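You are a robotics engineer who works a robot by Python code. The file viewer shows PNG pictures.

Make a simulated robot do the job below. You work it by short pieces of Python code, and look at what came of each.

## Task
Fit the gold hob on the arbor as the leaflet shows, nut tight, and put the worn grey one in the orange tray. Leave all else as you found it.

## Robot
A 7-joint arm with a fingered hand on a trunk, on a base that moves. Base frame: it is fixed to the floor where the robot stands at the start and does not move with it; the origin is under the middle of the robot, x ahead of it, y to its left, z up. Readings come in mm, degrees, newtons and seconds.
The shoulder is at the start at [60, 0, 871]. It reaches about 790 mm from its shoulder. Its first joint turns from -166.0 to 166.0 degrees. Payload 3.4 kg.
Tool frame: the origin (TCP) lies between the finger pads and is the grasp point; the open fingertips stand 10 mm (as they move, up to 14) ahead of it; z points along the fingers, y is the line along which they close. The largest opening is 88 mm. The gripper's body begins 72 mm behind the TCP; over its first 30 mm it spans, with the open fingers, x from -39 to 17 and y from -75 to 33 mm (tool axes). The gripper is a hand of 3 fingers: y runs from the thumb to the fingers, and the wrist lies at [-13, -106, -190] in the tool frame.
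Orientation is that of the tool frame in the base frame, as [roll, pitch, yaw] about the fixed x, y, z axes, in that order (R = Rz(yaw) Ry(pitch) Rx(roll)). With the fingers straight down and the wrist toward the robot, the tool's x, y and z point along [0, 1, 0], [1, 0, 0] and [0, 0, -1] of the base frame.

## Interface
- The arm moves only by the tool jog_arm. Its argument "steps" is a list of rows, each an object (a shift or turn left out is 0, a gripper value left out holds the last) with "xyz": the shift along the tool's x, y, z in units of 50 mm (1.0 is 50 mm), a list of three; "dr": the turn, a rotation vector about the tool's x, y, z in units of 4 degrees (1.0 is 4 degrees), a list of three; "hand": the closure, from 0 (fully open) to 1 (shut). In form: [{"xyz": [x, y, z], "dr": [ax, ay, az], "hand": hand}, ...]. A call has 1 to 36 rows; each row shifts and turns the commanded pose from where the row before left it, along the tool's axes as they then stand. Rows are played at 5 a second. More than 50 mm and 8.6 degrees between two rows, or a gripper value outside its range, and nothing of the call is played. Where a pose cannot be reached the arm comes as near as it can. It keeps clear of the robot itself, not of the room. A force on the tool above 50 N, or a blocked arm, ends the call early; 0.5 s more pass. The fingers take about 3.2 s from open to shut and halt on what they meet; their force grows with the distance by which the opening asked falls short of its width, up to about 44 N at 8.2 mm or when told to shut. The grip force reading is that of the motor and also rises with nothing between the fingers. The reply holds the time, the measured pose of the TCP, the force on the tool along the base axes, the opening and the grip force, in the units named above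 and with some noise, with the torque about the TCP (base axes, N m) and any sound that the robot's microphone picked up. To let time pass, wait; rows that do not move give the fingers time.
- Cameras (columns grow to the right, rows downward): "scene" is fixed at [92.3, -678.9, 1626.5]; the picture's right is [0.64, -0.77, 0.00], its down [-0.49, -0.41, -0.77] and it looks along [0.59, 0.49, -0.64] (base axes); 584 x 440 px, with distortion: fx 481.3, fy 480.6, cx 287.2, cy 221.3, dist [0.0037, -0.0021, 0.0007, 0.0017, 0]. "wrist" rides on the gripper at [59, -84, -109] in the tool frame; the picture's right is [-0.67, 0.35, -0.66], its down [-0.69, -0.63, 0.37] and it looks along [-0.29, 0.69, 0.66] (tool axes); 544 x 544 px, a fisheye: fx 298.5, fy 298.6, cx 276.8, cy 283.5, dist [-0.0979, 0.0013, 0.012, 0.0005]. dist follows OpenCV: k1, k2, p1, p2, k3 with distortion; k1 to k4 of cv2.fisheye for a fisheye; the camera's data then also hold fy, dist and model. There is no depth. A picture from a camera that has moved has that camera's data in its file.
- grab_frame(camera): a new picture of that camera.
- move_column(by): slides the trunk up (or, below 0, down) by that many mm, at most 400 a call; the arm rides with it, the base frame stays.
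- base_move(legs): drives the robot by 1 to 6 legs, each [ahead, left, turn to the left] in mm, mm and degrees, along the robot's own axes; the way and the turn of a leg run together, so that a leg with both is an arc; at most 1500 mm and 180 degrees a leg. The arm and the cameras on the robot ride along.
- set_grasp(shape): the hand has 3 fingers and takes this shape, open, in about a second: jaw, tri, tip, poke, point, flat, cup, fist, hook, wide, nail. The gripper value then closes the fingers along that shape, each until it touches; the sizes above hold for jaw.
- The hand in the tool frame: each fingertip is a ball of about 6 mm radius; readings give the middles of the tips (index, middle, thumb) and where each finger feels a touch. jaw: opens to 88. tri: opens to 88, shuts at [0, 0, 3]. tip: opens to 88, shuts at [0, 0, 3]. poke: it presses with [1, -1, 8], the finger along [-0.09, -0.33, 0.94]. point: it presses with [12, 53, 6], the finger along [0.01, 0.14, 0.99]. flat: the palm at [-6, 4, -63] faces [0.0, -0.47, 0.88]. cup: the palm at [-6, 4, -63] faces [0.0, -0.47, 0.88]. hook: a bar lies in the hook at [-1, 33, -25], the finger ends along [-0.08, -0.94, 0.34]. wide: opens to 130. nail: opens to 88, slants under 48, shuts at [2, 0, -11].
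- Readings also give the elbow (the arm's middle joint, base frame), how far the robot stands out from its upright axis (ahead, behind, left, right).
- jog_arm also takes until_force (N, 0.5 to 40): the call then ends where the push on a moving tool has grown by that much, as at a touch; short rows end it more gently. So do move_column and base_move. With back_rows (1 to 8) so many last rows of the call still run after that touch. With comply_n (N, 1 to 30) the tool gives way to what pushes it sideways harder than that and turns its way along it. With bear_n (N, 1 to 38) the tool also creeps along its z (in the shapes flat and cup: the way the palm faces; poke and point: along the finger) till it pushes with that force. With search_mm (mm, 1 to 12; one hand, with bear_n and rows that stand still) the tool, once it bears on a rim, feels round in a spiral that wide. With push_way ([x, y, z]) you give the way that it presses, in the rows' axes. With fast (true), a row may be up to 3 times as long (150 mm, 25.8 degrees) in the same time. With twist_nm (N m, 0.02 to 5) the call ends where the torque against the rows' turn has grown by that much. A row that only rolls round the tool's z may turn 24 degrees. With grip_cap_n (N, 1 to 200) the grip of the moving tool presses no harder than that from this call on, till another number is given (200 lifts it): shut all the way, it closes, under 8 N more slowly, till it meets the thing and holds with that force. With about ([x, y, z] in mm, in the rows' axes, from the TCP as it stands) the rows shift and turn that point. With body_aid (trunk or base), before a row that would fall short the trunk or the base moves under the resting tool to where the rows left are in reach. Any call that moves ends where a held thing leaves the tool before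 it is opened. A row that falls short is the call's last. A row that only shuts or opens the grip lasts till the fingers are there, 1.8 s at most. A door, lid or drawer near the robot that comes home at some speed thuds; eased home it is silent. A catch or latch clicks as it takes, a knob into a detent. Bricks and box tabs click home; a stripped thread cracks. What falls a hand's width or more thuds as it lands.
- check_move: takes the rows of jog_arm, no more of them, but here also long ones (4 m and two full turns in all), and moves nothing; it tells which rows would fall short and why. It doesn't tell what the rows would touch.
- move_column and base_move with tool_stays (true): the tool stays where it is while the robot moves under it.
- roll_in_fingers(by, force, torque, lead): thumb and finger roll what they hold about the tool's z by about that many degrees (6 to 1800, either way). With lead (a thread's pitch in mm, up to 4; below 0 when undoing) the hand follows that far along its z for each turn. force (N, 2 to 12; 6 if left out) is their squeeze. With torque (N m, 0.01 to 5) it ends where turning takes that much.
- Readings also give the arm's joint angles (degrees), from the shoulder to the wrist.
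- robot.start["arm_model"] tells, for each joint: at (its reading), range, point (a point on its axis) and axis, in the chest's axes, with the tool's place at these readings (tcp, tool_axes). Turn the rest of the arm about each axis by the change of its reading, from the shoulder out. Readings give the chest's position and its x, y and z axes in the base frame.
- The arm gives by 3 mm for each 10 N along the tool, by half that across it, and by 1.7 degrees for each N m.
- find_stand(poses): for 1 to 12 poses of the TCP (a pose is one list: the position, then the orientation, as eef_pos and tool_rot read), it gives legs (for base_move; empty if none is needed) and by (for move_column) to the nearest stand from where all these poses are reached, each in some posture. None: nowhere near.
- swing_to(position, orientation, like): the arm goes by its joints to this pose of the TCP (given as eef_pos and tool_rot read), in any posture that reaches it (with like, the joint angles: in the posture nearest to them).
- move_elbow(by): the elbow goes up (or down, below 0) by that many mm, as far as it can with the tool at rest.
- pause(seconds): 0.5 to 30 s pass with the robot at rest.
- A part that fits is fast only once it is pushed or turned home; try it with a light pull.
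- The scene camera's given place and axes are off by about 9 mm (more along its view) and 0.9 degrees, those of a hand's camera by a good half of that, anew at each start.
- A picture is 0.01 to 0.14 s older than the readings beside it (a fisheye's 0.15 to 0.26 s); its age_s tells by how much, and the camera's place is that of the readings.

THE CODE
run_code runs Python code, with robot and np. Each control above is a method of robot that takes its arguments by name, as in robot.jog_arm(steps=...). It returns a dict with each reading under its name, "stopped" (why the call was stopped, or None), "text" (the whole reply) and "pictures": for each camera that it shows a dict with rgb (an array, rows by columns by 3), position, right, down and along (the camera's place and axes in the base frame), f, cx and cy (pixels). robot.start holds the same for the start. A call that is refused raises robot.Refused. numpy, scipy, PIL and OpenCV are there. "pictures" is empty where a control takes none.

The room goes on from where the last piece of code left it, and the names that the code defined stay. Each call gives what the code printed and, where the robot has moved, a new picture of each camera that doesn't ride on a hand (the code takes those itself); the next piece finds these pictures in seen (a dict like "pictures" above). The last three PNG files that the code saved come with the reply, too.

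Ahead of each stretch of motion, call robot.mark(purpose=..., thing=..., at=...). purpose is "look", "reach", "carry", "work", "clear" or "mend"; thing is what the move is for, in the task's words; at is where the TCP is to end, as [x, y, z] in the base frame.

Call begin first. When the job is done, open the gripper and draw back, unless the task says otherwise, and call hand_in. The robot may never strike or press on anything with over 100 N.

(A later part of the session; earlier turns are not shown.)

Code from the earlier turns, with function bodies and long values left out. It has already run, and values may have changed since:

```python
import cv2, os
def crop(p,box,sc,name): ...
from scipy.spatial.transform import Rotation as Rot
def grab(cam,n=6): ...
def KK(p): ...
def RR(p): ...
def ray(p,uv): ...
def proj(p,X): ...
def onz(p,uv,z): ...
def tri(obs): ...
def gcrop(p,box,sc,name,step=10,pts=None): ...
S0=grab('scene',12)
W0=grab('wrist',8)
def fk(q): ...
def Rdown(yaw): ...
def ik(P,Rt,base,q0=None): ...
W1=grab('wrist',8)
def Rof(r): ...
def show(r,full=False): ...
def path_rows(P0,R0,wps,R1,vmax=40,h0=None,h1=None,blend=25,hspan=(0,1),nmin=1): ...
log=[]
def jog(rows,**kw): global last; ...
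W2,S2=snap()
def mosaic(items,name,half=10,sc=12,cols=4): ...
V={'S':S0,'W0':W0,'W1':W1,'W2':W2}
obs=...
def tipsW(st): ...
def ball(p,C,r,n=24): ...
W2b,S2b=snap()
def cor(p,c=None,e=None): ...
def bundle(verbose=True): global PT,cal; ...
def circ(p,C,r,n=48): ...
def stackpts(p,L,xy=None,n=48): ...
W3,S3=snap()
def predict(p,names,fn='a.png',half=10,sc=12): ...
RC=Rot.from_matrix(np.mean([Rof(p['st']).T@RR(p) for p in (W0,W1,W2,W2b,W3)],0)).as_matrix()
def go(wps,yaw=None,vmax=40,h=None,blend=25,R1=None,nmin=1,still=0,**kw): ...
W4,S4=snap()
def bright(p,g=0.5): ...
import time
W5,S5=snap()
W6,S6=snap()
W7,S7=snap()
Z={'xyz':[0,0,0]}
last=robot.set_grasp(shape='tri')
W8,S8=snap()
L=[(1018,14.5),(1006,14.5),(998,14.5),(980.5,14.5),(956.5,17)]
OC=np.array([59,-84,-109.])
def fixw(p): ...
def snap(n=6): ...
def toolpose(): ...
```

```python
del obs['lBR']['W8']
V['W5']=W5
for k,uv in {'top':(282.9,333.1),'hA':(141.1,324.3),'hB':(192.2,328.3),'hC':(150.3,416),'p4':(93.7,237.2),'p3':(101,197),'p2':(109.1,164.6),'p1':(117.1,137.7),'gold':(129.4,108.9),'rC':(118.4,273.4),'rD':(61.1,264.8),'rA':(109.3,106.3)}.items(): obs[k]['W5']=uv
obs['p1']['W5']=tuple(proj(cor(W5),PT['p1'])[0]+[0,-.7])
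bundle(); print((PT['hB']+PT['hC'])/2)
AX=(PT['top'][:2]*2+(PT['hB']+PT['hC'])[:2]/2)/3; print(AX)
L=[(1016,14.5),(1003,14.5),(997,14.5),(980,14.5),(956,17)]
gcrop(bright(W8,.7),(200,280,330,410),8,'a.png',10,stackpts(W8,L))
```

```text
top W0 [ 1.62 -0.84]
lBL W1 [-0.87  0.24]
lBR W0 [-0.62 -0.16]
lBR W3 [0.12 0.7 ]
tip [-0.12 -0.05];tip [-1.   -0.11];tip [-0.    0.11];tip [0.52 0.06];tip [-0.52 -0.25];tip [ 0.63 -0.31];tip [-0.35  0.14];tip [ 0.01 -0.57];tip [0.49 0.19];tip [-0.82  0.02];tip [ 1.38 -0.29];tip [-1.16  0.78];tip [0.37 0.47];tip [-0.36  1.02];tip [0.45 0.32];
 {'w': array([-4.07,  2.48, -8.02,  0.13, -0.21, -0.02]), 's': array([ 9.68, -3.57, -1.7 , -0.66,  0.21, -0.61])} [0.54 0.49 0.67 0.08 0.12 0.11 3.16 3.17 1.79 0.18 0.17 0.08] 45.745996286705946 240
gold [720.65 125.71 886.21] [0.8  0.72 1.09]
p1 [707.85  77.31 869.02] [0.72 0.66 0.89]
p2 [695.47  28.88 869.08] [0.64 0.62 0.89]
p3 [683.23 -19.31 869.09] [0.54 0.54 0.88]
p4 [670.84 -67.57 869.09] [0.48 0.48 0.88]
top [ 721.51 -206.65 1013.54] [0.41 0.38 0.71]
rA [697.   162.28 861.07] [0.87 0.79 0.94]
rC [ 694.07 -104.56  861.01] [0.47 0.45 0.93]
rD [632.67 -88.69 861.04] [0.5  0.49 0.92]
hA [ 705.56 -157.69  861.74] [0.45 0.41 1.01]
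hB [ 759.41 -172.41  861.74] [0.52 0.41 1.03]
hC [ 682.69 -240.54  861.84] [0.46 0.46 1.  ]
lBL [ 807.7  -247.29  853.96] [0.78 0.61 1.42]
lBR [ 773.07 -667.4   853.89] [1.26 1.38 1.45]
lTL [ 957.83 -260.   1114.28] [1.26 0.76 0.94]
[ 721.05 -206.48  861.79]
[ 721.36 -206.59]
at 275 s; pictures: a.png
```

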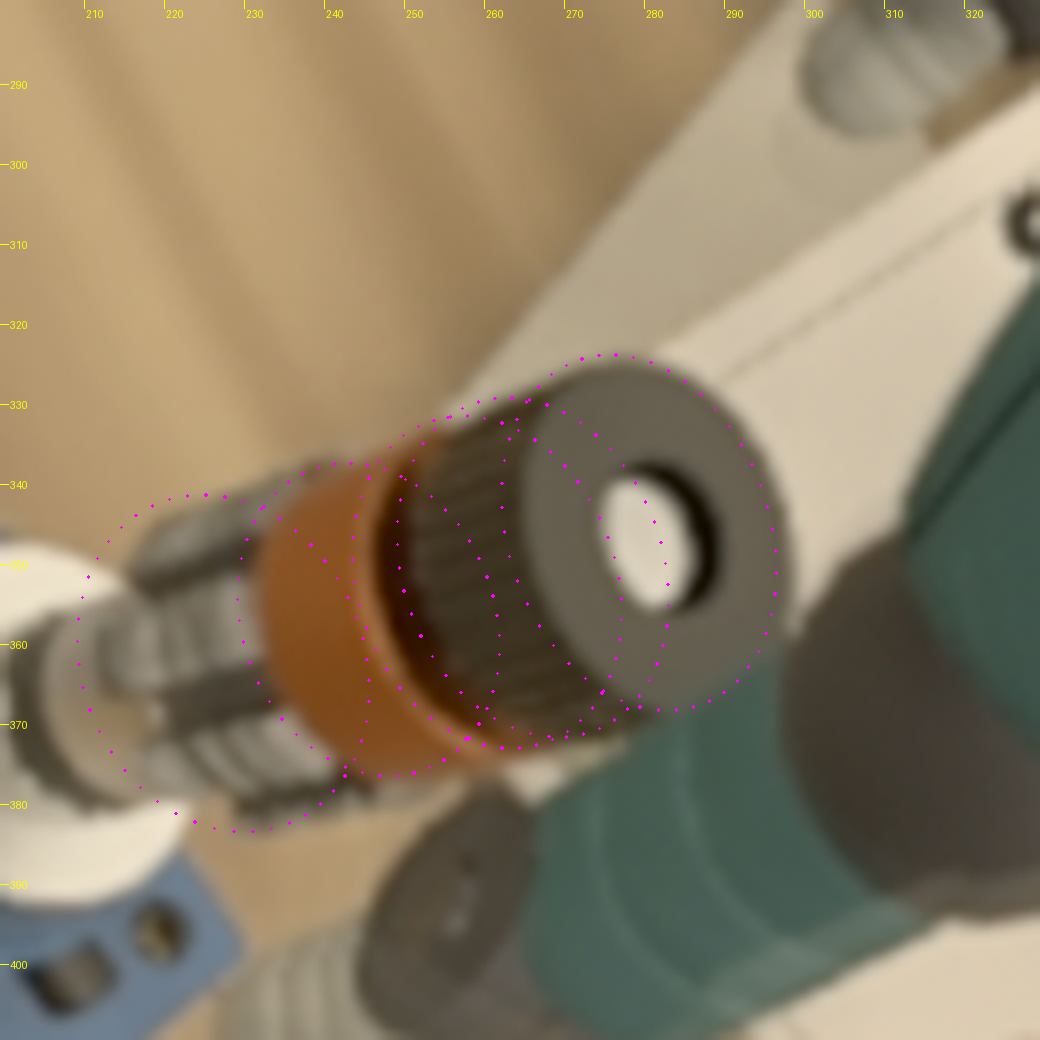

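```python
GO=np.array([0.,-.7,0])
Rt=Rdown(15)
tgt=np.array([*AX,1014.3])-Rt@GO
robot.mark(purpose='mend',thing='nut (grip it anew with three fingers)',at=tgt.tolist())
go([tgt+[0,0,16],tgt],yaw=15,vmax=20,h=0.45,still=2,blend=10)
W9,S9=snap()
L=[(1017.5,14),(1004.5,14),(998,14),(981,14),(957,16)]
gcrop(bright(W9,.7),(200,270,330,410),8,'a.png',10,stackpts(W9,L))
print('axis in tool',Rof(last).T@(np.array([*AX,1011])-last['eef_pos']))
```

```text
time: 278.4 | eef_pos: [721.0, -205.1, 1014.6] | tool_rot: [179.9, -0.1, 14.7] | ft_force: [0.2, 0.4, -0.3] | mean force: [-0.21, 0.11, -0.36] | ft_torque: [-0.03, -0.03, 0.02] | grip_width: 49.4 | finger_force: 0.0 | fingertips: [[6.8, 29.5, 3.2], [-7.2, 30.7, 3.2], [0.4, -31.1, 3.1]] | joint angles: [-20.5, 22.3, -10.1, 54.4, -31.1, 90.4, 67.8] | joints allow a turn about the tool's z of: [20.0, -130.0]
tool [ 721.  -205.1 1014.6] aim [ 721.54 -207.27 1014.3 ]
axis in tool [-0.04  1.53  3.6 ]
at 278 s; pictures: scene, a.png
```

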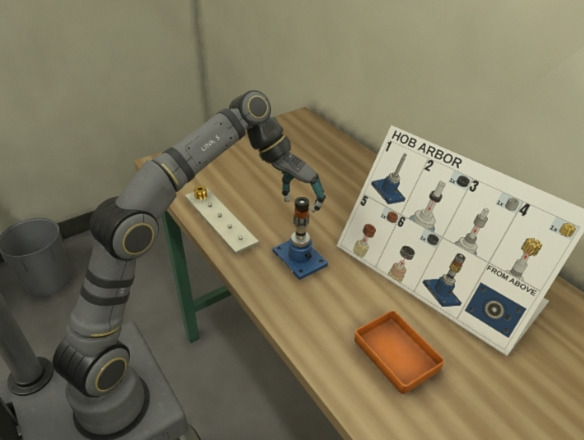

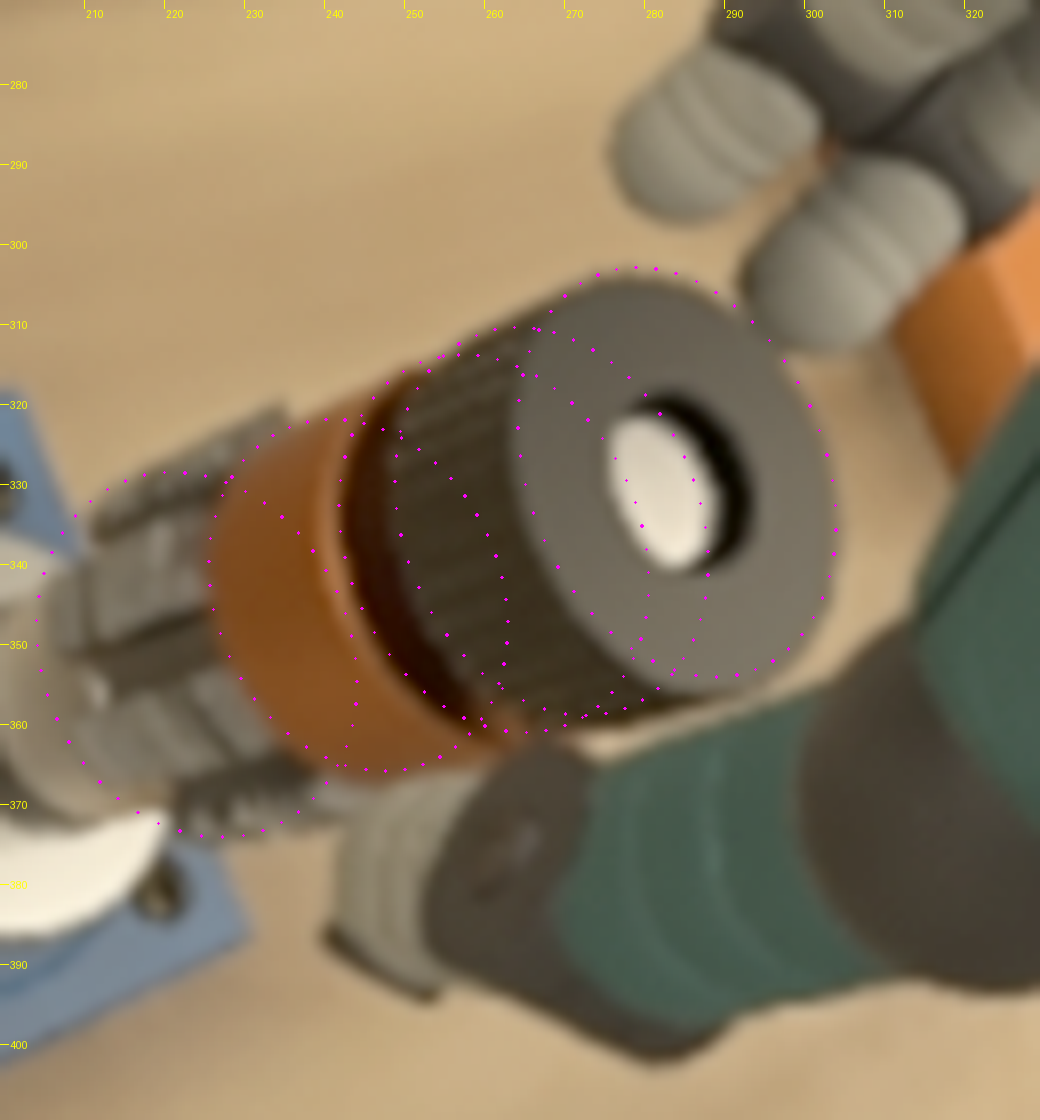

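```python
def camtool():
    p=robot.grab_frame(camera='wrist')['pictures']['wrist']
    R=Rot.from_matrix(RR(p)).as_matrix()@RC.T; return p['position']-R@OC
print(camtool())
def turn_rows(deg,dz,maxd=15):
    n=2
    while True:
        w=np.array([min(1,(i+1)/2.5,(n-i)/2.5) for i in range(n)]); w/=w.sum()
        if w.max()*abs(deg)<=maxd: break
        n+=1
    return [{'xyz':[0,0,float(dz*x/50)],'dr':[0,0,float(deg*x/4)]} for x in w]
rows=turn_rows(-120,-1.5,8.5)
print(len(rows),robot.check_move(steps=rows)['text'])
robot.mark(purpose='work',thing='nut (undo it)',at=[721.4,-206.6,1016])
jog([{'xyz':[0,.02,0],'hand':.6},{'hand':1},Z,Z],grip_cap_n=12)
jog(rows+[Z,Z,Z],twist_nm=0.4)
print(camtool())
W10,S10=snap()
gcrop(bright(W10,.7),(200,270,330,410),8,'a.png',10,stackpts(W10,L))
```

```text
[ 722.69 -204.69 1014.27]
16 every row is in reach
fingertips at the last pose, as now bent (base frame): [[738.0, -180.0, 1013.0], [748.0, -189.0, 1013.0], [700.0, -228.0, 1013.0]]
time: 280.4 | eef_pos: [721.5, -207.2, 1014.6] | tool_rot: [179.9, 0.0, 14.7] | ft_force: [-0.4, -0.7, -0.4] | mean force: [0.18, -0.39, 0.06] | ft_torque: [0.01, 0.02, -0.05] | grip_width: 20.2 | finger_force: 12.6 | fingertips: [[7.7, 15.6, 3.0], [-7.7, 17.2, 3.3], [0.7, -18.3, 3.3]] | touch: [[7.0, 12.7, 2.9], [-5.6, 14.1, 2.4], [-1.1, -15.0, 2.6]] | joint angles: [-20.3, 22.6, -10.1, 53.9, -31.1, 90.5, 67.5] | joints allow a turn about the tool's z of: [20.0, -130.0]
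time: 285.5 | eef_pos: [721.7, -201.1, 1016.6] | tool_rot: [179.5, -0.1, 135.3] | ft_force: [-10.0, 10.7, 0.5] | mean force: [-9.42, 10.28, 0.13] | ft_torque: [0.05, 0.01, -0.06] | grip_width: 18.1 | finger_force: 12.1 | fingertips: [[6.7, 11.1, 3.5], [-6.7, 14.1, 3.3], [10.9, -10.7, 0.6]] | touch: [[4.8, 8.2, 3.3], [-6.9, 10.3, 2.7], [6.3, -9.5, 1.9]] | joint angles: [12.2, 27.9, 3.4, 45.9, 33.4, 91.6, -64.5] | joints allow a turn about the tool's z of: [140.0, -10.0]
[ 721.59 -201.43 1015.69]
at 286 s; pictures: scene, a.png
```

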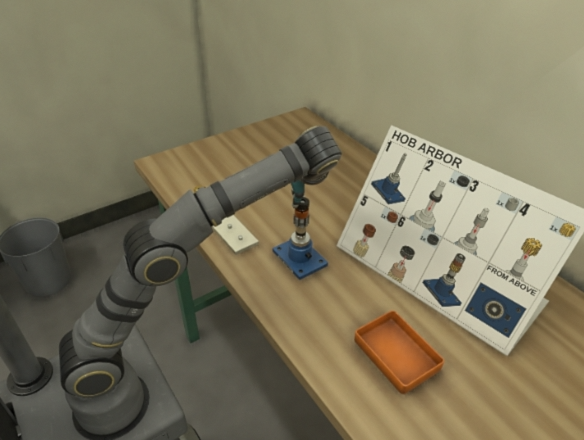

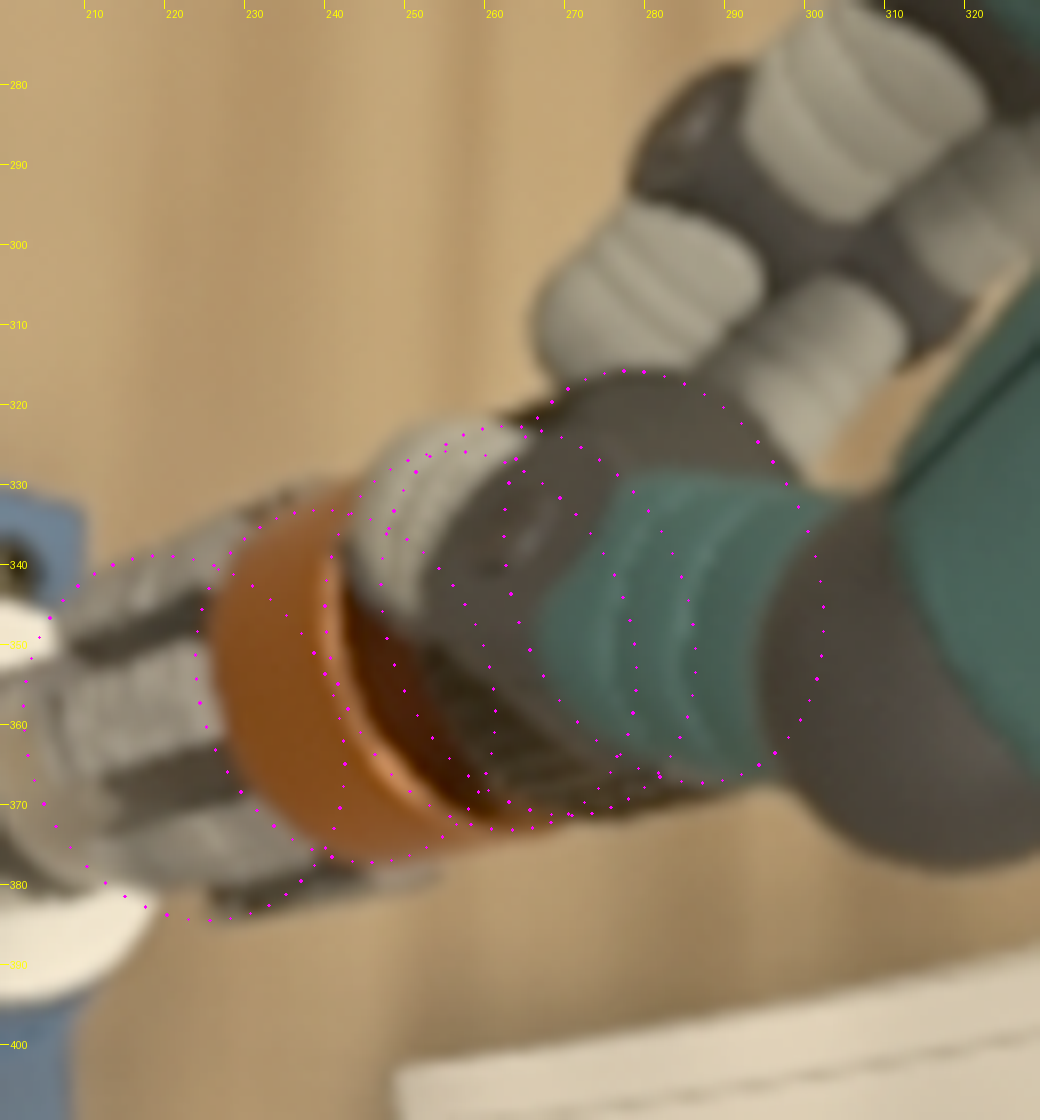

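```python
jog([{'hand':.58},Z,Z])
def axt(z=1011): return Rof(last).T@(np.array([*AX,z])-last['eef_pos'])
print('axis in tool',axt(),camtool())
W11,S11=snap()
gcrop(bright(W11,.7),(200,270,330,410),8,'a.png',10,stackpts(W11,L))
print(robot.check_move(steps=[Z])['text'], tipsW(last))
```

```text
time: 287.8 | eef_pos: [721.5, -201.3, 1015.9] | tool_rot: [179.3, 0.1, 135.8] | ft_force: [0.1, -0.5, 0.4] | mean force: [-2.31, 1.08, 0.04] | ft_torque: [-0.01, 0.05, 0.01] | grip_width: 37.6 | finger_force: 0.0 | fingertips: [[6.8, 24.3, 2.7], [-6.4, 24.1, 2.9], [0.6, -26.4, 1.1]] | joint angles: [12.2, 27.1, 3.6, 47.0, 33.5, 91.0, -65.0] | joints allow a turn about the tool's z of: [140.0, -10.0]
axis in tool [-3.58 -3.95  4.86] [ 721.39 -200.63 1015.63]
every row is in reach
fingertips at the last pose, as now bent (base frame): [[734.0, -185.0, 1013.0], [744.0, -195.0, 1013.0], [704.0, -225.0, 1014.0]] [[ 733.59 -179.12 1013.49]
 [ 742.92 -188.46 1013.31]
 [ 702.68 -219.8  1014.48]]
at 288 s; pictures: scene, a.png
```

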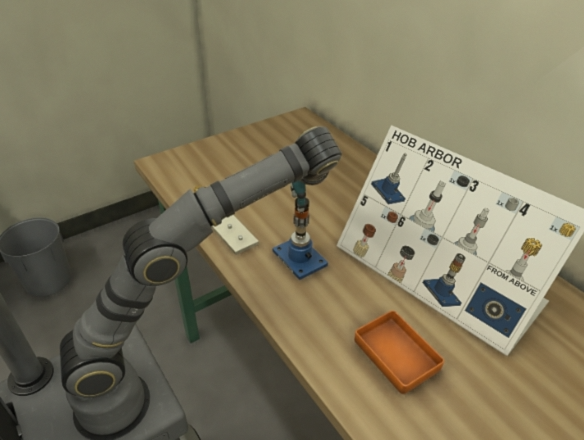

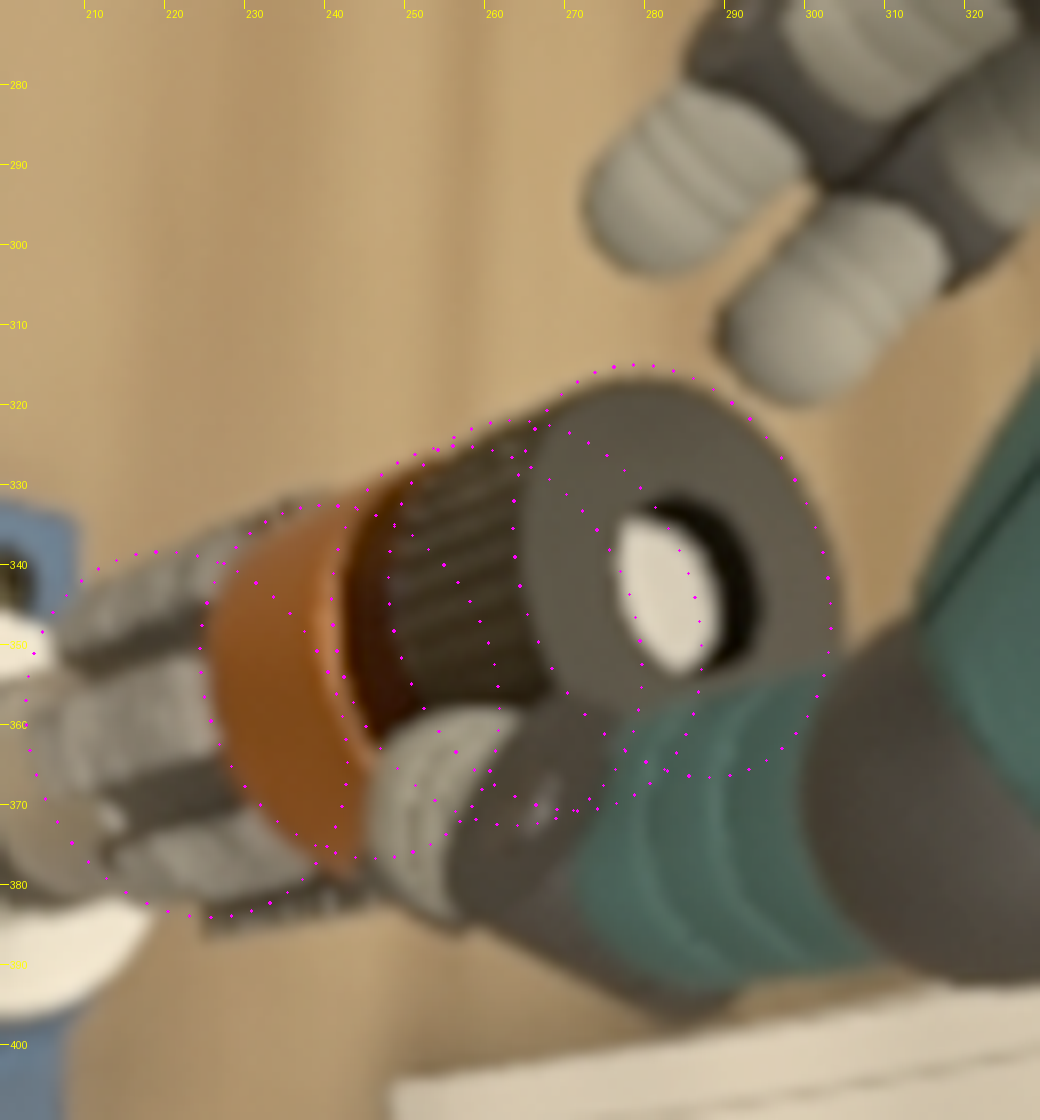

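```python
import re, json
def _ct(steps):
    t=robot.check_move(steps=steps)['text']; return np.array(json.loads(re.search(r'base frame\): (\[\[.*\]\])',t).group(1)))
def cmdpose():
    D=[np.array(d,float) for d in ([300.3,0,0],[-300.3,0,0],[0,300.7,0],[0,-300.7,0],[0,0,300.5],[0,0,-300.5])]
    A=np.vstack([np.array(last['fingertips'])+d for d in D]); B=np.vstack([_ct([{'xyz':(d/50).tolist()}]) for d in D])
    r,e=Rot.align_vectors(B-B.mean(0),A-A.mean(0)); R=r.as_matrix()
    return B.mean(0)-R@A.mean(0),R,e
t0=time.time(); Pc,Rc,e=cmdpose(); print(Pc,Rot.from_matrix(Rc).as_euler('xyz',degrees=True),e,time.time()-t0)
```

```text
[ 722.37 -207.08 1015.23] [179.99   0.05 134.87] 3.61034568825353 1.592409372329712
at 288 s; pictures: scene
```

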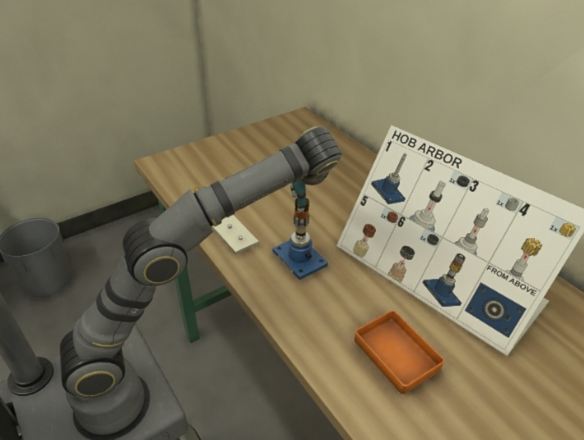

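```python
def err():
    Pc,Rc,e=cmdpose(); P,R=toolpose()
    print('   cmd',Pc,Rot.from_matrix(Rc).as_euler('xyz',degrees=True),'err',P-Pc,'axis in tool',axt())
jog(turn_rows(120,0,15)); err()
jog([{'hand':1},Z],grip_cap_n=6); err()
jog(turn_rows(-100,-0.5,8.5)+[Z,Z]); err()
W10,S10=snap()
gcrop(bright(W10,.7),(200,270,330,410),8,'a.png',10,stackpts(W10,L))
```

```text
time: 290.3 | eef_pos: [721.2, -205.5, 1017.0] | tool_rot: [180.0, -0.2, 14.9] | ft_force: [0.2, -0.3, -0.1] | ft_torque: [0.02, 0.01, 0.03] | grip_width: 37.6 | finger_force: 0.1 | fingertips: [[6.8, 24.3, 2.7], [-6.4, 24.1, 2.9], [0.6, -26.4, 1.1]] | joint angles: [-20.1, 22.3, -9.5, 54.0, -31.2, 90.6, 67.7] | joints allow a turn about the tool's z of: [20.0, -130.0]
   cmd [ 721.91 -206.77 1015.06] [179.92  -0.07  14.83] err [-0.71  1.27  1.94] axis in tool [-0.15  1.09  6.  ]
time: 291.8 | eef_pos: [721.5, -206.0, 1016.7] | tool_rot: [179.9, -0.2, 14.9] | ft_force: [0.7, -2.0, 0.0] | mean force: [0.12, -0.4, -0.13] | ft_torque: [-0.02, 0.02, 0.02] | grip_width: 25.3 | finger_force: 4.5 | fingertips: [[7.1, 17.7, 3.5], [-7.2, 19.4, 2.4], [-0.6, -19.8, 2.2]] | touch: [[6.0, 14.4, 3.1], [-5.6, 15.6, 3.5], [-0.4, -14.0, 2.3]] | joint angles: [-20.0, 22.3, -9.5, 54.0, -31.2, 90.5, 67.6] | joints allow a turn about the tool's z of: [20.0, -130.0]
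   cmd [ 722.41 -206.75 1015.53] [179.95  -0.07  14.84] err [-0.91  0.75  1.17] axis in tool [-0.31  0.52  5.7 ]
time: 295.2 | eef_pos: [721.0, -206.3, 1016.5] | tool_rot: [-180.0, 0.0, 115.0] | ft_force: [-1.1, -0.1, -0.4] | mean force: [-1.26, 0.13, 0.41] | ft_torque: [0.0, 0.01, 0.0] | grip_width: 24.5 | finger_force: 6.0 | fingertips: [[6.1, 16.5, 3.6], [-6.9, 17.6, 3.0], [-0.6, -19.8, 2.2]] | touch: [[6.1, 12.4, 2.9], [-6.1, 13.9, 2.9], [-0.8, -13.3, 2.6]] | joint angles: [8.4, 17.3, -0.2, 61.0, 27.7, 77.0, -49.0] | joints allow a turn about the tool's z of: [120.0, -30.0]
   cmd [ 722.53 -206.02 1015.76] [179.94   0.07 114.82] err [-1.53 -0.28  0.74] axis in tool [-0.41  0.2   5.5 ]
at 295 s; pictures: scene, a.png
```

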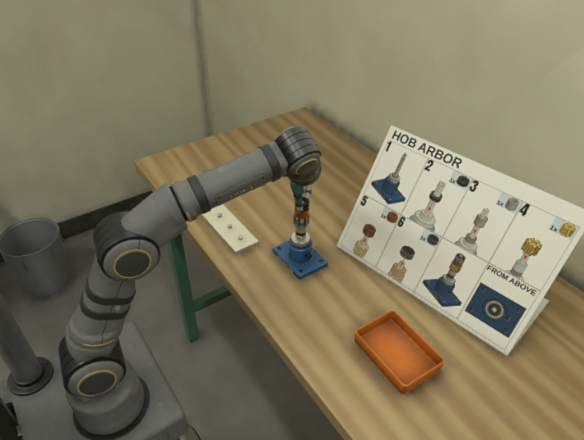

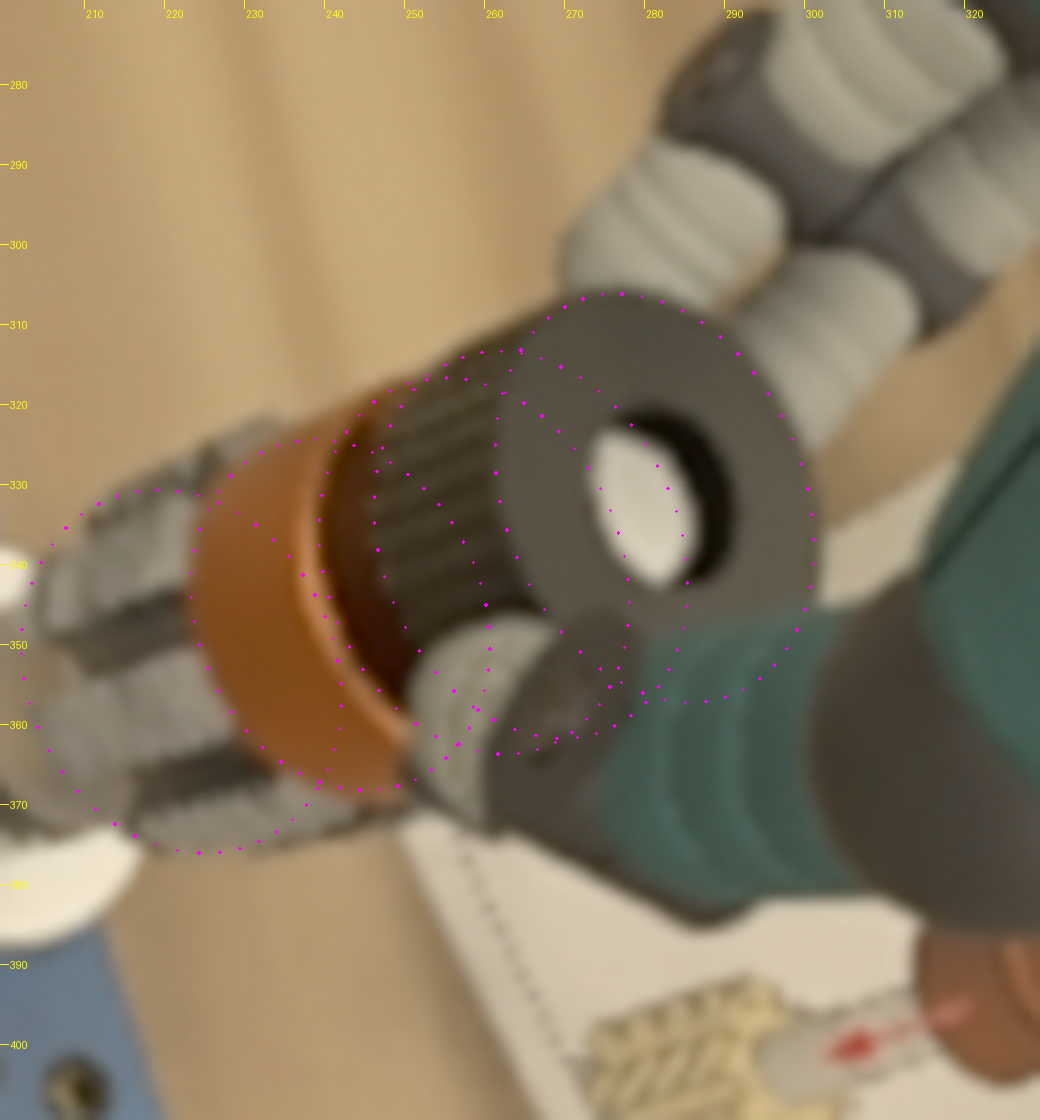

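```python
def edge_fit(p,zs,r=14,ang=(-70,70),xy=None):
    # score circle heights by edge strength on the arc facing away from (ang around 0) the camera
    xy=AX if xy is None else xy
    c=cor(p); d=xy-c['position'][:2]; a0=np.arctan2(d[1],d[0]); t=a0+np.radians(np.linspace(*ang,40))
    g=cv2.GaussianBlur((p['rgb']/255.).astype(np.float32)**.5,(0,0),.7); out=[]
    U=np.stack([np.cos(t),np.sin(t),0*t],1)
    for z in zs:
        v=[]
        for rr in (r-.6,r+.6):
            uv=proj(c,np.array([*xy,z])+rr*U).astype(np.float32); v.append(cv2.remap(g,uv[None,:,0],uv[None,:,1],cv2.INTER_LINEAR)[0])
        out.append(np.linalg.norm(v[0]-v[1],axis=1).mean())
    return zs[int(np.argmax(out))]
def brief(tag=''):
    r=last; print(tag,'t',r['time'],r['eef_pos'],r['tool_rot'][2],'F',r.get('mean force',r['ft_force']),'T',r['ft_torque'][2],'w',r['grip_width'],'g',r['finger_force'],'thumb',r['fingertips'][2],r['stopped'],[l for l in r['text'].split('\n') if 'sound' in l or 'hear' in l])
def qjog(rows,**kw):
    global last
    last=robot.jog_arm(steps=rows,**kw); log.append(last['text']); return last
zs=np.arange(1008,1032,.1)
print(edge_fit(W10,zs,ang=(-10,60)),edge_fit(W9,zs,ang=(-10,60)),edge_fit(W3,zs,ang=(-10,60)))
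def undo_stroke(drop,lift):
    qjog([{'hand':.58}]+turn_rows(100,drop,8.5)+[{'hand':1},Z],grip_cap_n=6); brief(' grip')
    if last['stopped'] or not 21<last['grip_width']<29: return None
    rows=turn_rows(-100,-0.5,8.5)
    for k in (-1,-2,-3): rows[k]['xyz'][2]-=lift/3/50
    qjog(rows+[Z,Z,Z]); brief(' turn')
    w,s=snap(3); print('  nut top',edge_fit(w,zs,ang=(-10,60))); return w
ws=[W10]
for drop in (0.8,2.5):
    w=undo_stroke(drop,2.5)
    if w is None: break
    ws.append(w)
mosaic([('W',bright(w),(270,335),stackpts(w,L)) for w in ws],'b.png',half=45,sc=5,cols=3)
```

```text
1018.3000000000023 1008.9000000000002 1010.0000000000005
 grip t 300.9 [722.4, -208.2, 1013.7] 15.0 F [-0.61, 0.37, 0.01] T 0.01 w 23.8 g 4.6 thumb [0.0, -19.1, 2.7] None []
 turn t 304.5 [722.9, -206.8, 1016.1] 114.7 F [-1.61, -1.35, -1.08] T -0.02 w 22.9 g 6.3 thumb [0.0, -19.1, 2.7] None []
  nut top 1021.100000000003
 grip t 309.9 [723.2, -206.0, 1013.1] 14.9 F [0.07, 0.26, 0.11] T -0.03 w 24.5 g 4.7 thumb [0.0, -19.1, 2.7] None []
 turn t 313.4 [722.9, -206.2, 1016.9] 114.9 F [-1.63, -0.26, -0.41] T 0.02 w 24.5 g 5.9 thumb [0.0, -19.1, 2.7] None []
  nut top 1022.9000000000034
at 313 s; pictures: scene, b.png
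```

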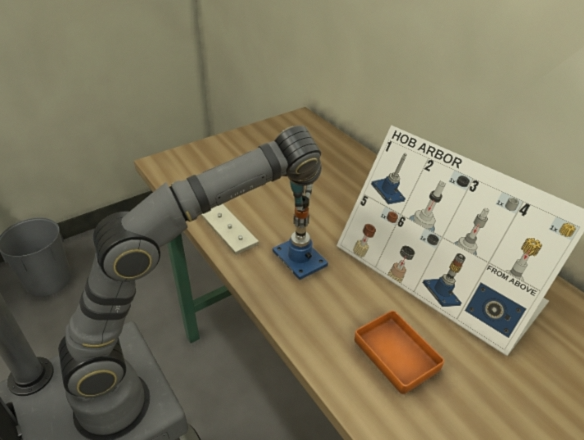

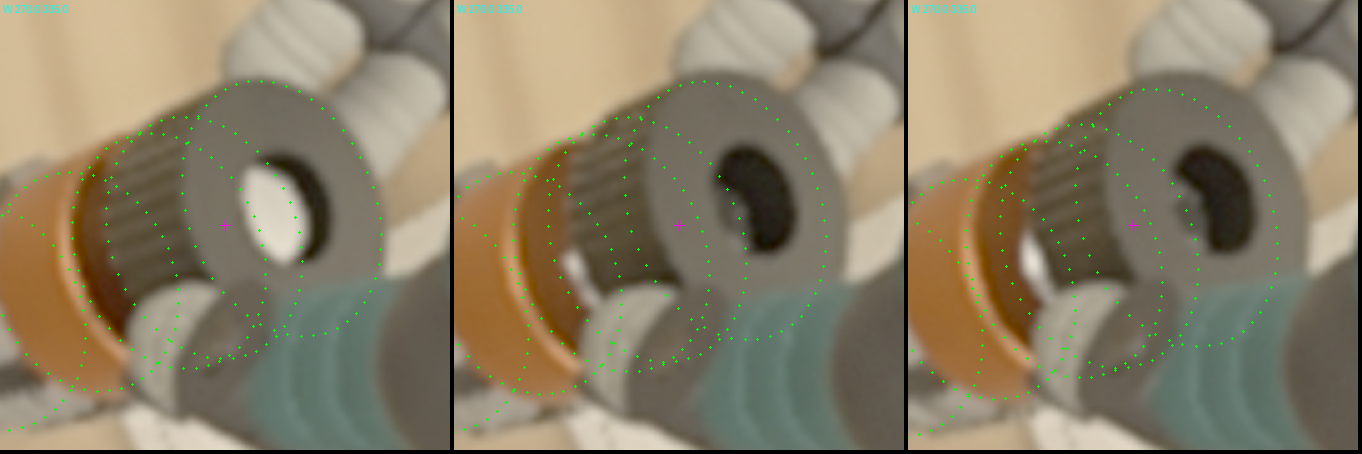

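```python
print('nut top in tool',axt(1022.9), last['fingertips'])
def go(wps,yaw=None,vmax=40,h=None,blend=25,R1=None,nmin=1,still=2,rel=False,pre=[],**kw):
    # rel=False: aim the commanded pose; rel=True: shift by the measured error
    P0,R0=toolpose() if rel else cmdpose()[:2]
    if R1 is None: R1=R0 if yaw is None else Rdown(yaw)
    wps=[P0+[0,0,w] if np.isscalar(w) else np.array(w,float) for w in wps]
    r=jog(pre+path_rows(P0,R0,wps,R1,vmax,None,h,blend,(0,1),nmin)+[Z]*still,**kw)
    print('   aim',wps[-1],'off',toolpose()[0]-wps[-1]); return r
p3=PT['p3']
robot.mark(purpose='carry',thing='nut (park it on a free peg)',at=[p3[0],p3[1],871])
go([40,[p3[0]+5,p3[1]-50,1030],[p3[0],p3[1],940],[p3[0],p3[1],893]],yaw=75,vmax=30,blend=20)
W12,S12=snap()
def tcirc(p,c,r,n=40):
    t=np.linspace(0,2*np.pi,n,endpoint=False); st=p['st']
    return proj(cor(p),np.array(st['eef_pos'])+(np.array(c)+r*np.stack([np.cos(t),np.sin(t),0*t],1))@Rof(st).T)
pts=np.vstack([circ(W12,p3,4.8,24),circ(W12,PT['p4'],4.8,24),circ(W12,PT['p2'],4.8,24),tcirc(W12,[0,-.7,-6],14),tcirc(W12,[0,-.7,7],14),tcirc(W12,[0,-.7,-6],6)])
gcrop(bright(W12,.7),(170,270,330,410),7,'a.png',10,pts)
```

```text
nut top in tool [ 0.28 -1.56 -6.  ] [[6.8, 18.3, 2.8], [-7.2, 18.6, 2.7], [0.0, -19.1, 2.7]]
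time: 316.5 | eef_pos: [683.7, -19.4, 894.7] | tool_rot: [179.7, 0.2, 75.3] | ft_force: [-0.1, 0.2, -1.3] | mean force: [0.0, 0.44, -0.44] | ft_torque: [-0.01, 0.01, -0.02] | grip_width: 24.6 | finger_force: 6.4 | fingertips: [[6.8, 18.3, 2.8], [-7.2, 18.6, 2.7], [0.4, -19.0, 2.2]] | touch: [[4.7, 14.4, 2.8], [-6.3, 14.9, 3.2], [1.3, -14.0, 1.7]] | joint angles: [-13.6, -2.5, 17.5, 107.5, -25.1, 44.6, 44.1] | joints allow a turn about the tool's z of: [100.0, -150.0]
   aim [683.23 -19.31 893.  ] off [ 0.47 -0.09  1.7 ]
at 317 s; pictures: scene, a.png
```

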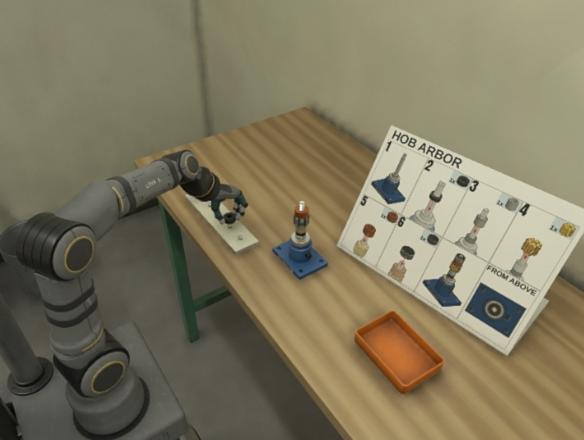

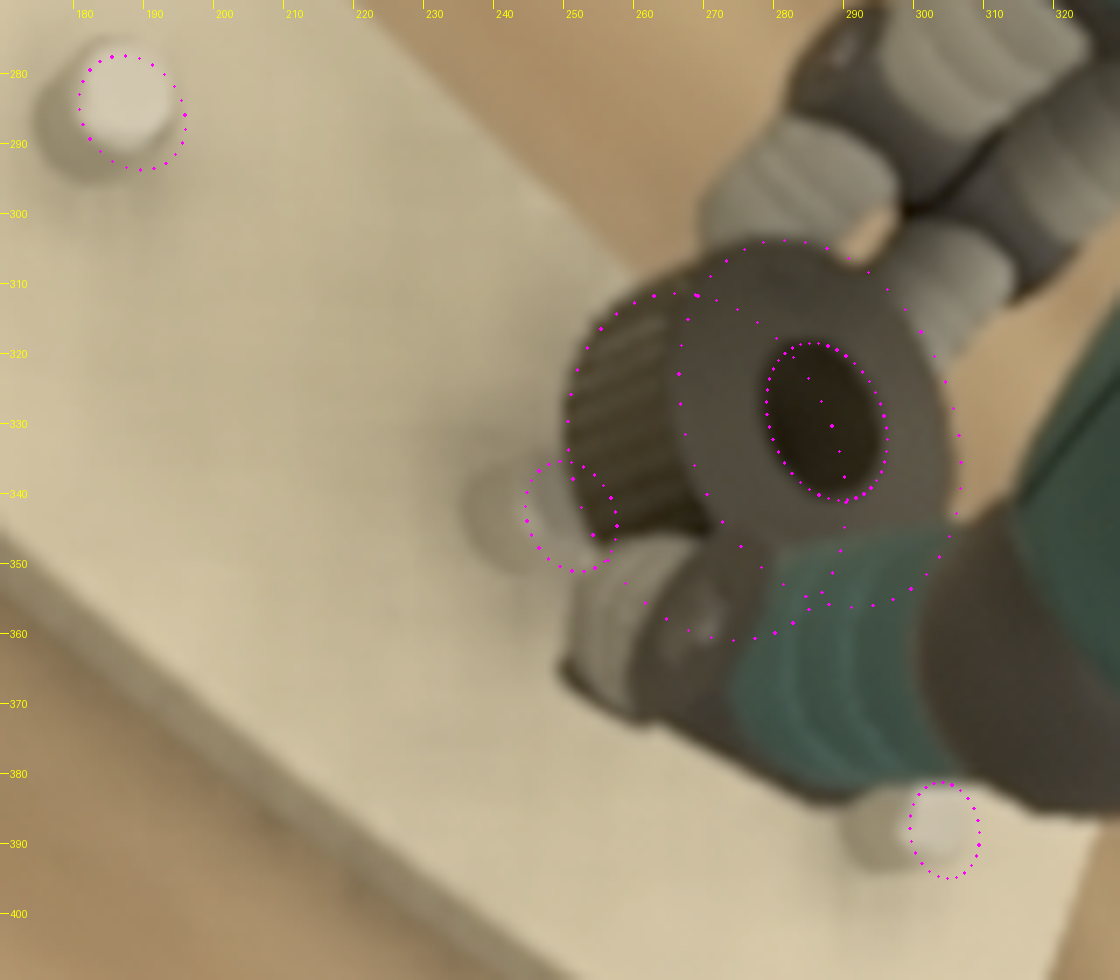

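```python
P,R=toolpose()
t=P+R@np.array([.4,.5,0]); t[2]=868
go([[t[0],t[1],885],t],rel=True,vmax=5,until_force=3,still=0)
W13,S13=snap()
pts=np.vstack([circ(W13,p3,4.8,24),circ(W13,[p3[0],p3[1],861],14,40),circ(W13,PT['p2'],4.8,24)])
gcrop(bright(W13,.7),(170,250,330,410),6,'a.png',10,pts)
```

```text
time: 318.3 | eef_pos: [683.9, -19.0, 875.6] | tool_rot: [179.8, 0.1, 75.4] | ft_force: [0.2, 0.2, -0.2] | ft_torque: [0.02, -0.01, -0.03] | grip_width: 24.7 | finger_force: 6.2 | fingertips: [[6.8, 18.3, 2.8], [-7.2, 18.6, 2.7], [0.4, -19.0, 2.2]] | touch: [[5.3, 14.8, 3.8], [-5.4, 13.7, 3.2], [1.2, -13.8, 2.3]] | joint angles: [-13.6, -1.3, 17.7, 109.5, -27.1, 42.1, 46.5] | joints allow a turn about the tool's z of: [100.0, -150.0] | stopped in row 6: the force on the tool changed by as much as was asked; the commanded pose now lies on the row's line, as far along as the tool got
   aim [684.29 -19.14 868.  ] off [-0.39  0.14  7.6 ]
at 318 s; pictures: scene, a.png
```

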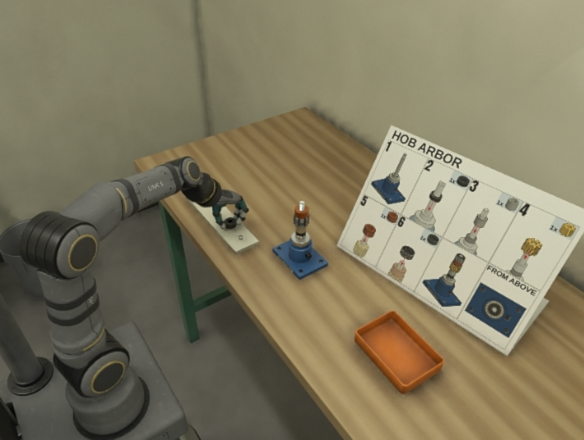

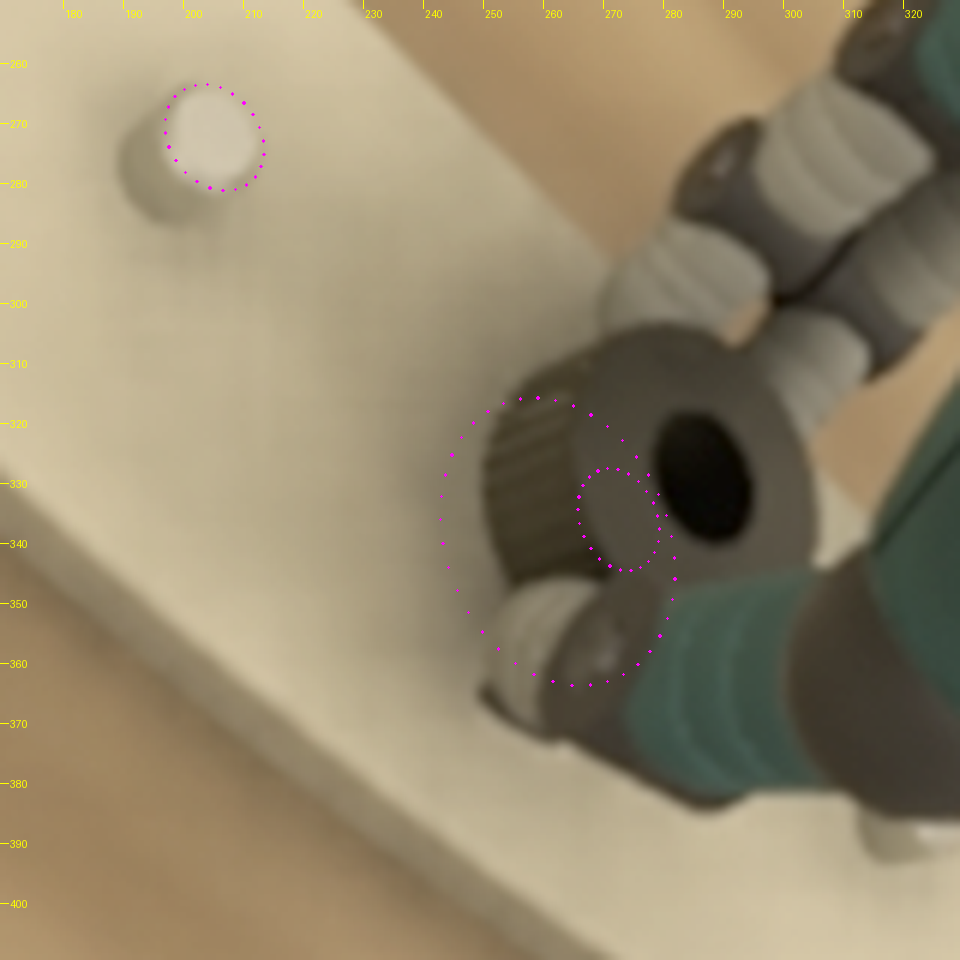

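```python
P,R=toolpose()
t=P+[-.3,-1,0]
go([t+[0,0,0],[t[0],t[1],868]],rel=True,vmax=1.6,blend=.3,until_force=3,still=0)
W13,S13=snap()
pts=np.vstack([circ(W13,p3,4.8,24),circ(W13,[p3[0],p3[1],861],14,40),circ(W13,PT['p2'],4.8,24)])
gcrop(bright(W13,.7),(170,250,330,410),6,'a.png',10,pts)
```

```text
time: 320.3 | eef_pos: [684.0, -20.4, 872.0] | tool_rot: [179.8, -0.1, 75.1] | ft_force: [-0.4, -0.2, 1.2] | ft_torque: [0.02, 0.04, -0.02] | grip_width: 25.1 | finger_force: 5.5 | fingertips: [[6.8, 18.3, 2.8], [-7.2, 18.6, 2.7], [0.6, -18.0, 1.7]] | touch: [[5.0, 15.6, 2.7], [-6.4, 14.6, 4.4], [1.3, -15.3, 3.8]] | joint angles: [-13.6, -1.3, 17.7, 110.4, -27.6, 41.2, 47.2] | joints allow a turn about the tool's z of: [100.0, -150.0] | stopped in row 7: the force on the tool changed by as much as was asked; the commanded pose now lies on the row's line, as far along as the tool got
   aim [683.6 -20.  868. ] off [ 0.4 -0.4  4. ]
at 320 s; pictures: scene, a.png
```

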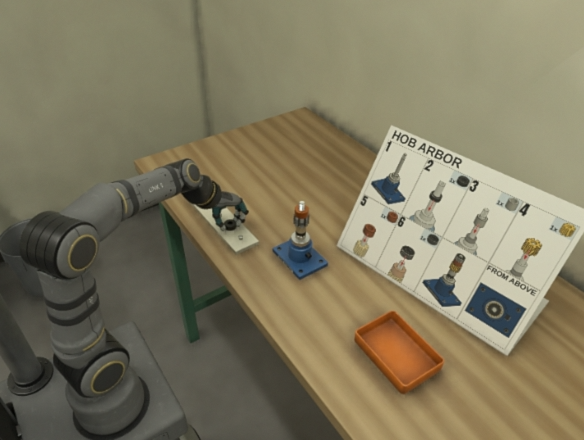

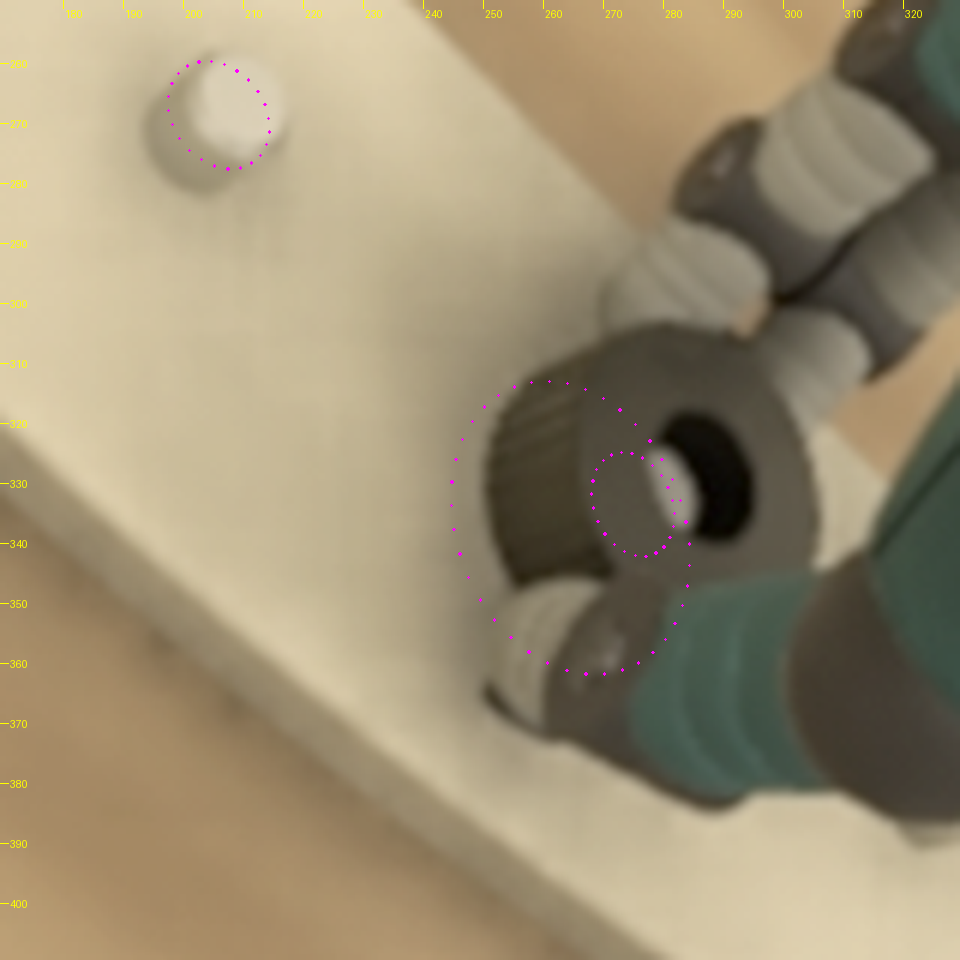

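```python
robot.mark(purpose='clear',thing='nut',at=[684,-20,900])
jog([{'hand':.5}])
W14,S14=snap()
pts=np.vstack([circ(W14,p3,4.8,24),circ(W14,[p3[0],p3[1],861],14,40),circ(W14,[p3[0],p3[1],874],14,40),circ(W14,PT['p2'],4.8,24)])
gcrop(bright(W14,.7),(170,250,330,410),6,'a.png',10,pts)
Rt=Rdown(75); tgt=np.array([*AX,994])-Rt@GO
robot.mark(purpose='reach',thing='brown spacer on the arbor',at=tgt.tolist())
go([45,[700,-110,1045],[tgt[0],tgt[1],1050],tgt],yaw=75,vmax=32,blend=25)
W15,S15=snap()
L=[(1013.5,5),(998,14),(981,14),(957,16)]
gcrop(bright(W15,.7),(200,270,330,410),8,'b.png',10,stackpts(W15,L)); print(axt(989.5))
```

```text
time: 321.9 | eef_pos: [683.5, -20.5, 870.8] | tool_rot: [179.8, 0.0, 75.1] | ft_force: [0.9, -0.3, 0.1] | mean force: [-0.05, -0.02, 0.83] | ft_torque: [-0.01, -0.02, -0.03] | grip_width: 45.0 | finger_force: 0.0 | fingertips: [[8.7, 27.6, 3.0], [-6.8, 29.1, 3.0], [0.0, -29.4, 1.8]] | joint angles: [-13.6, -1.4, 17.7, 110.6, -27.6, 41.1, 47.3] | joints allow a turn about the tool's z of: [100.0, -150.0]
time: 325.0 | eef_pos: [721.9, -205.8, 994.8] | tool_rot: [-179.9, 0.0, 74.9] | ft_force: [0.2, -0.3, 0.4] | mean force: [0.31, 0.18, -0.56] | ft_torque: [0.0, 0.02, -0.01] | grip_width: 44.7 | finger_force: 0.0 | fingertips: [[8.7, 27.6, 3.0], [-7.1, 27.9, 3.1], [0.0, -29.4, 1.8]] | joint angles: [1.7, 6.3, 2.8, 78.9, -0.9, 57.8, 1.1] | joints allow a turn about the tool's z of: [90.0, -80.0]
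   aim [ 722.03 -206.77  994.  ] off [-0.13  0.97  0.8 ]
[-0.91 -0.31  5.3 ]
at 325 s; pictures: scene, a.png, b.png
```

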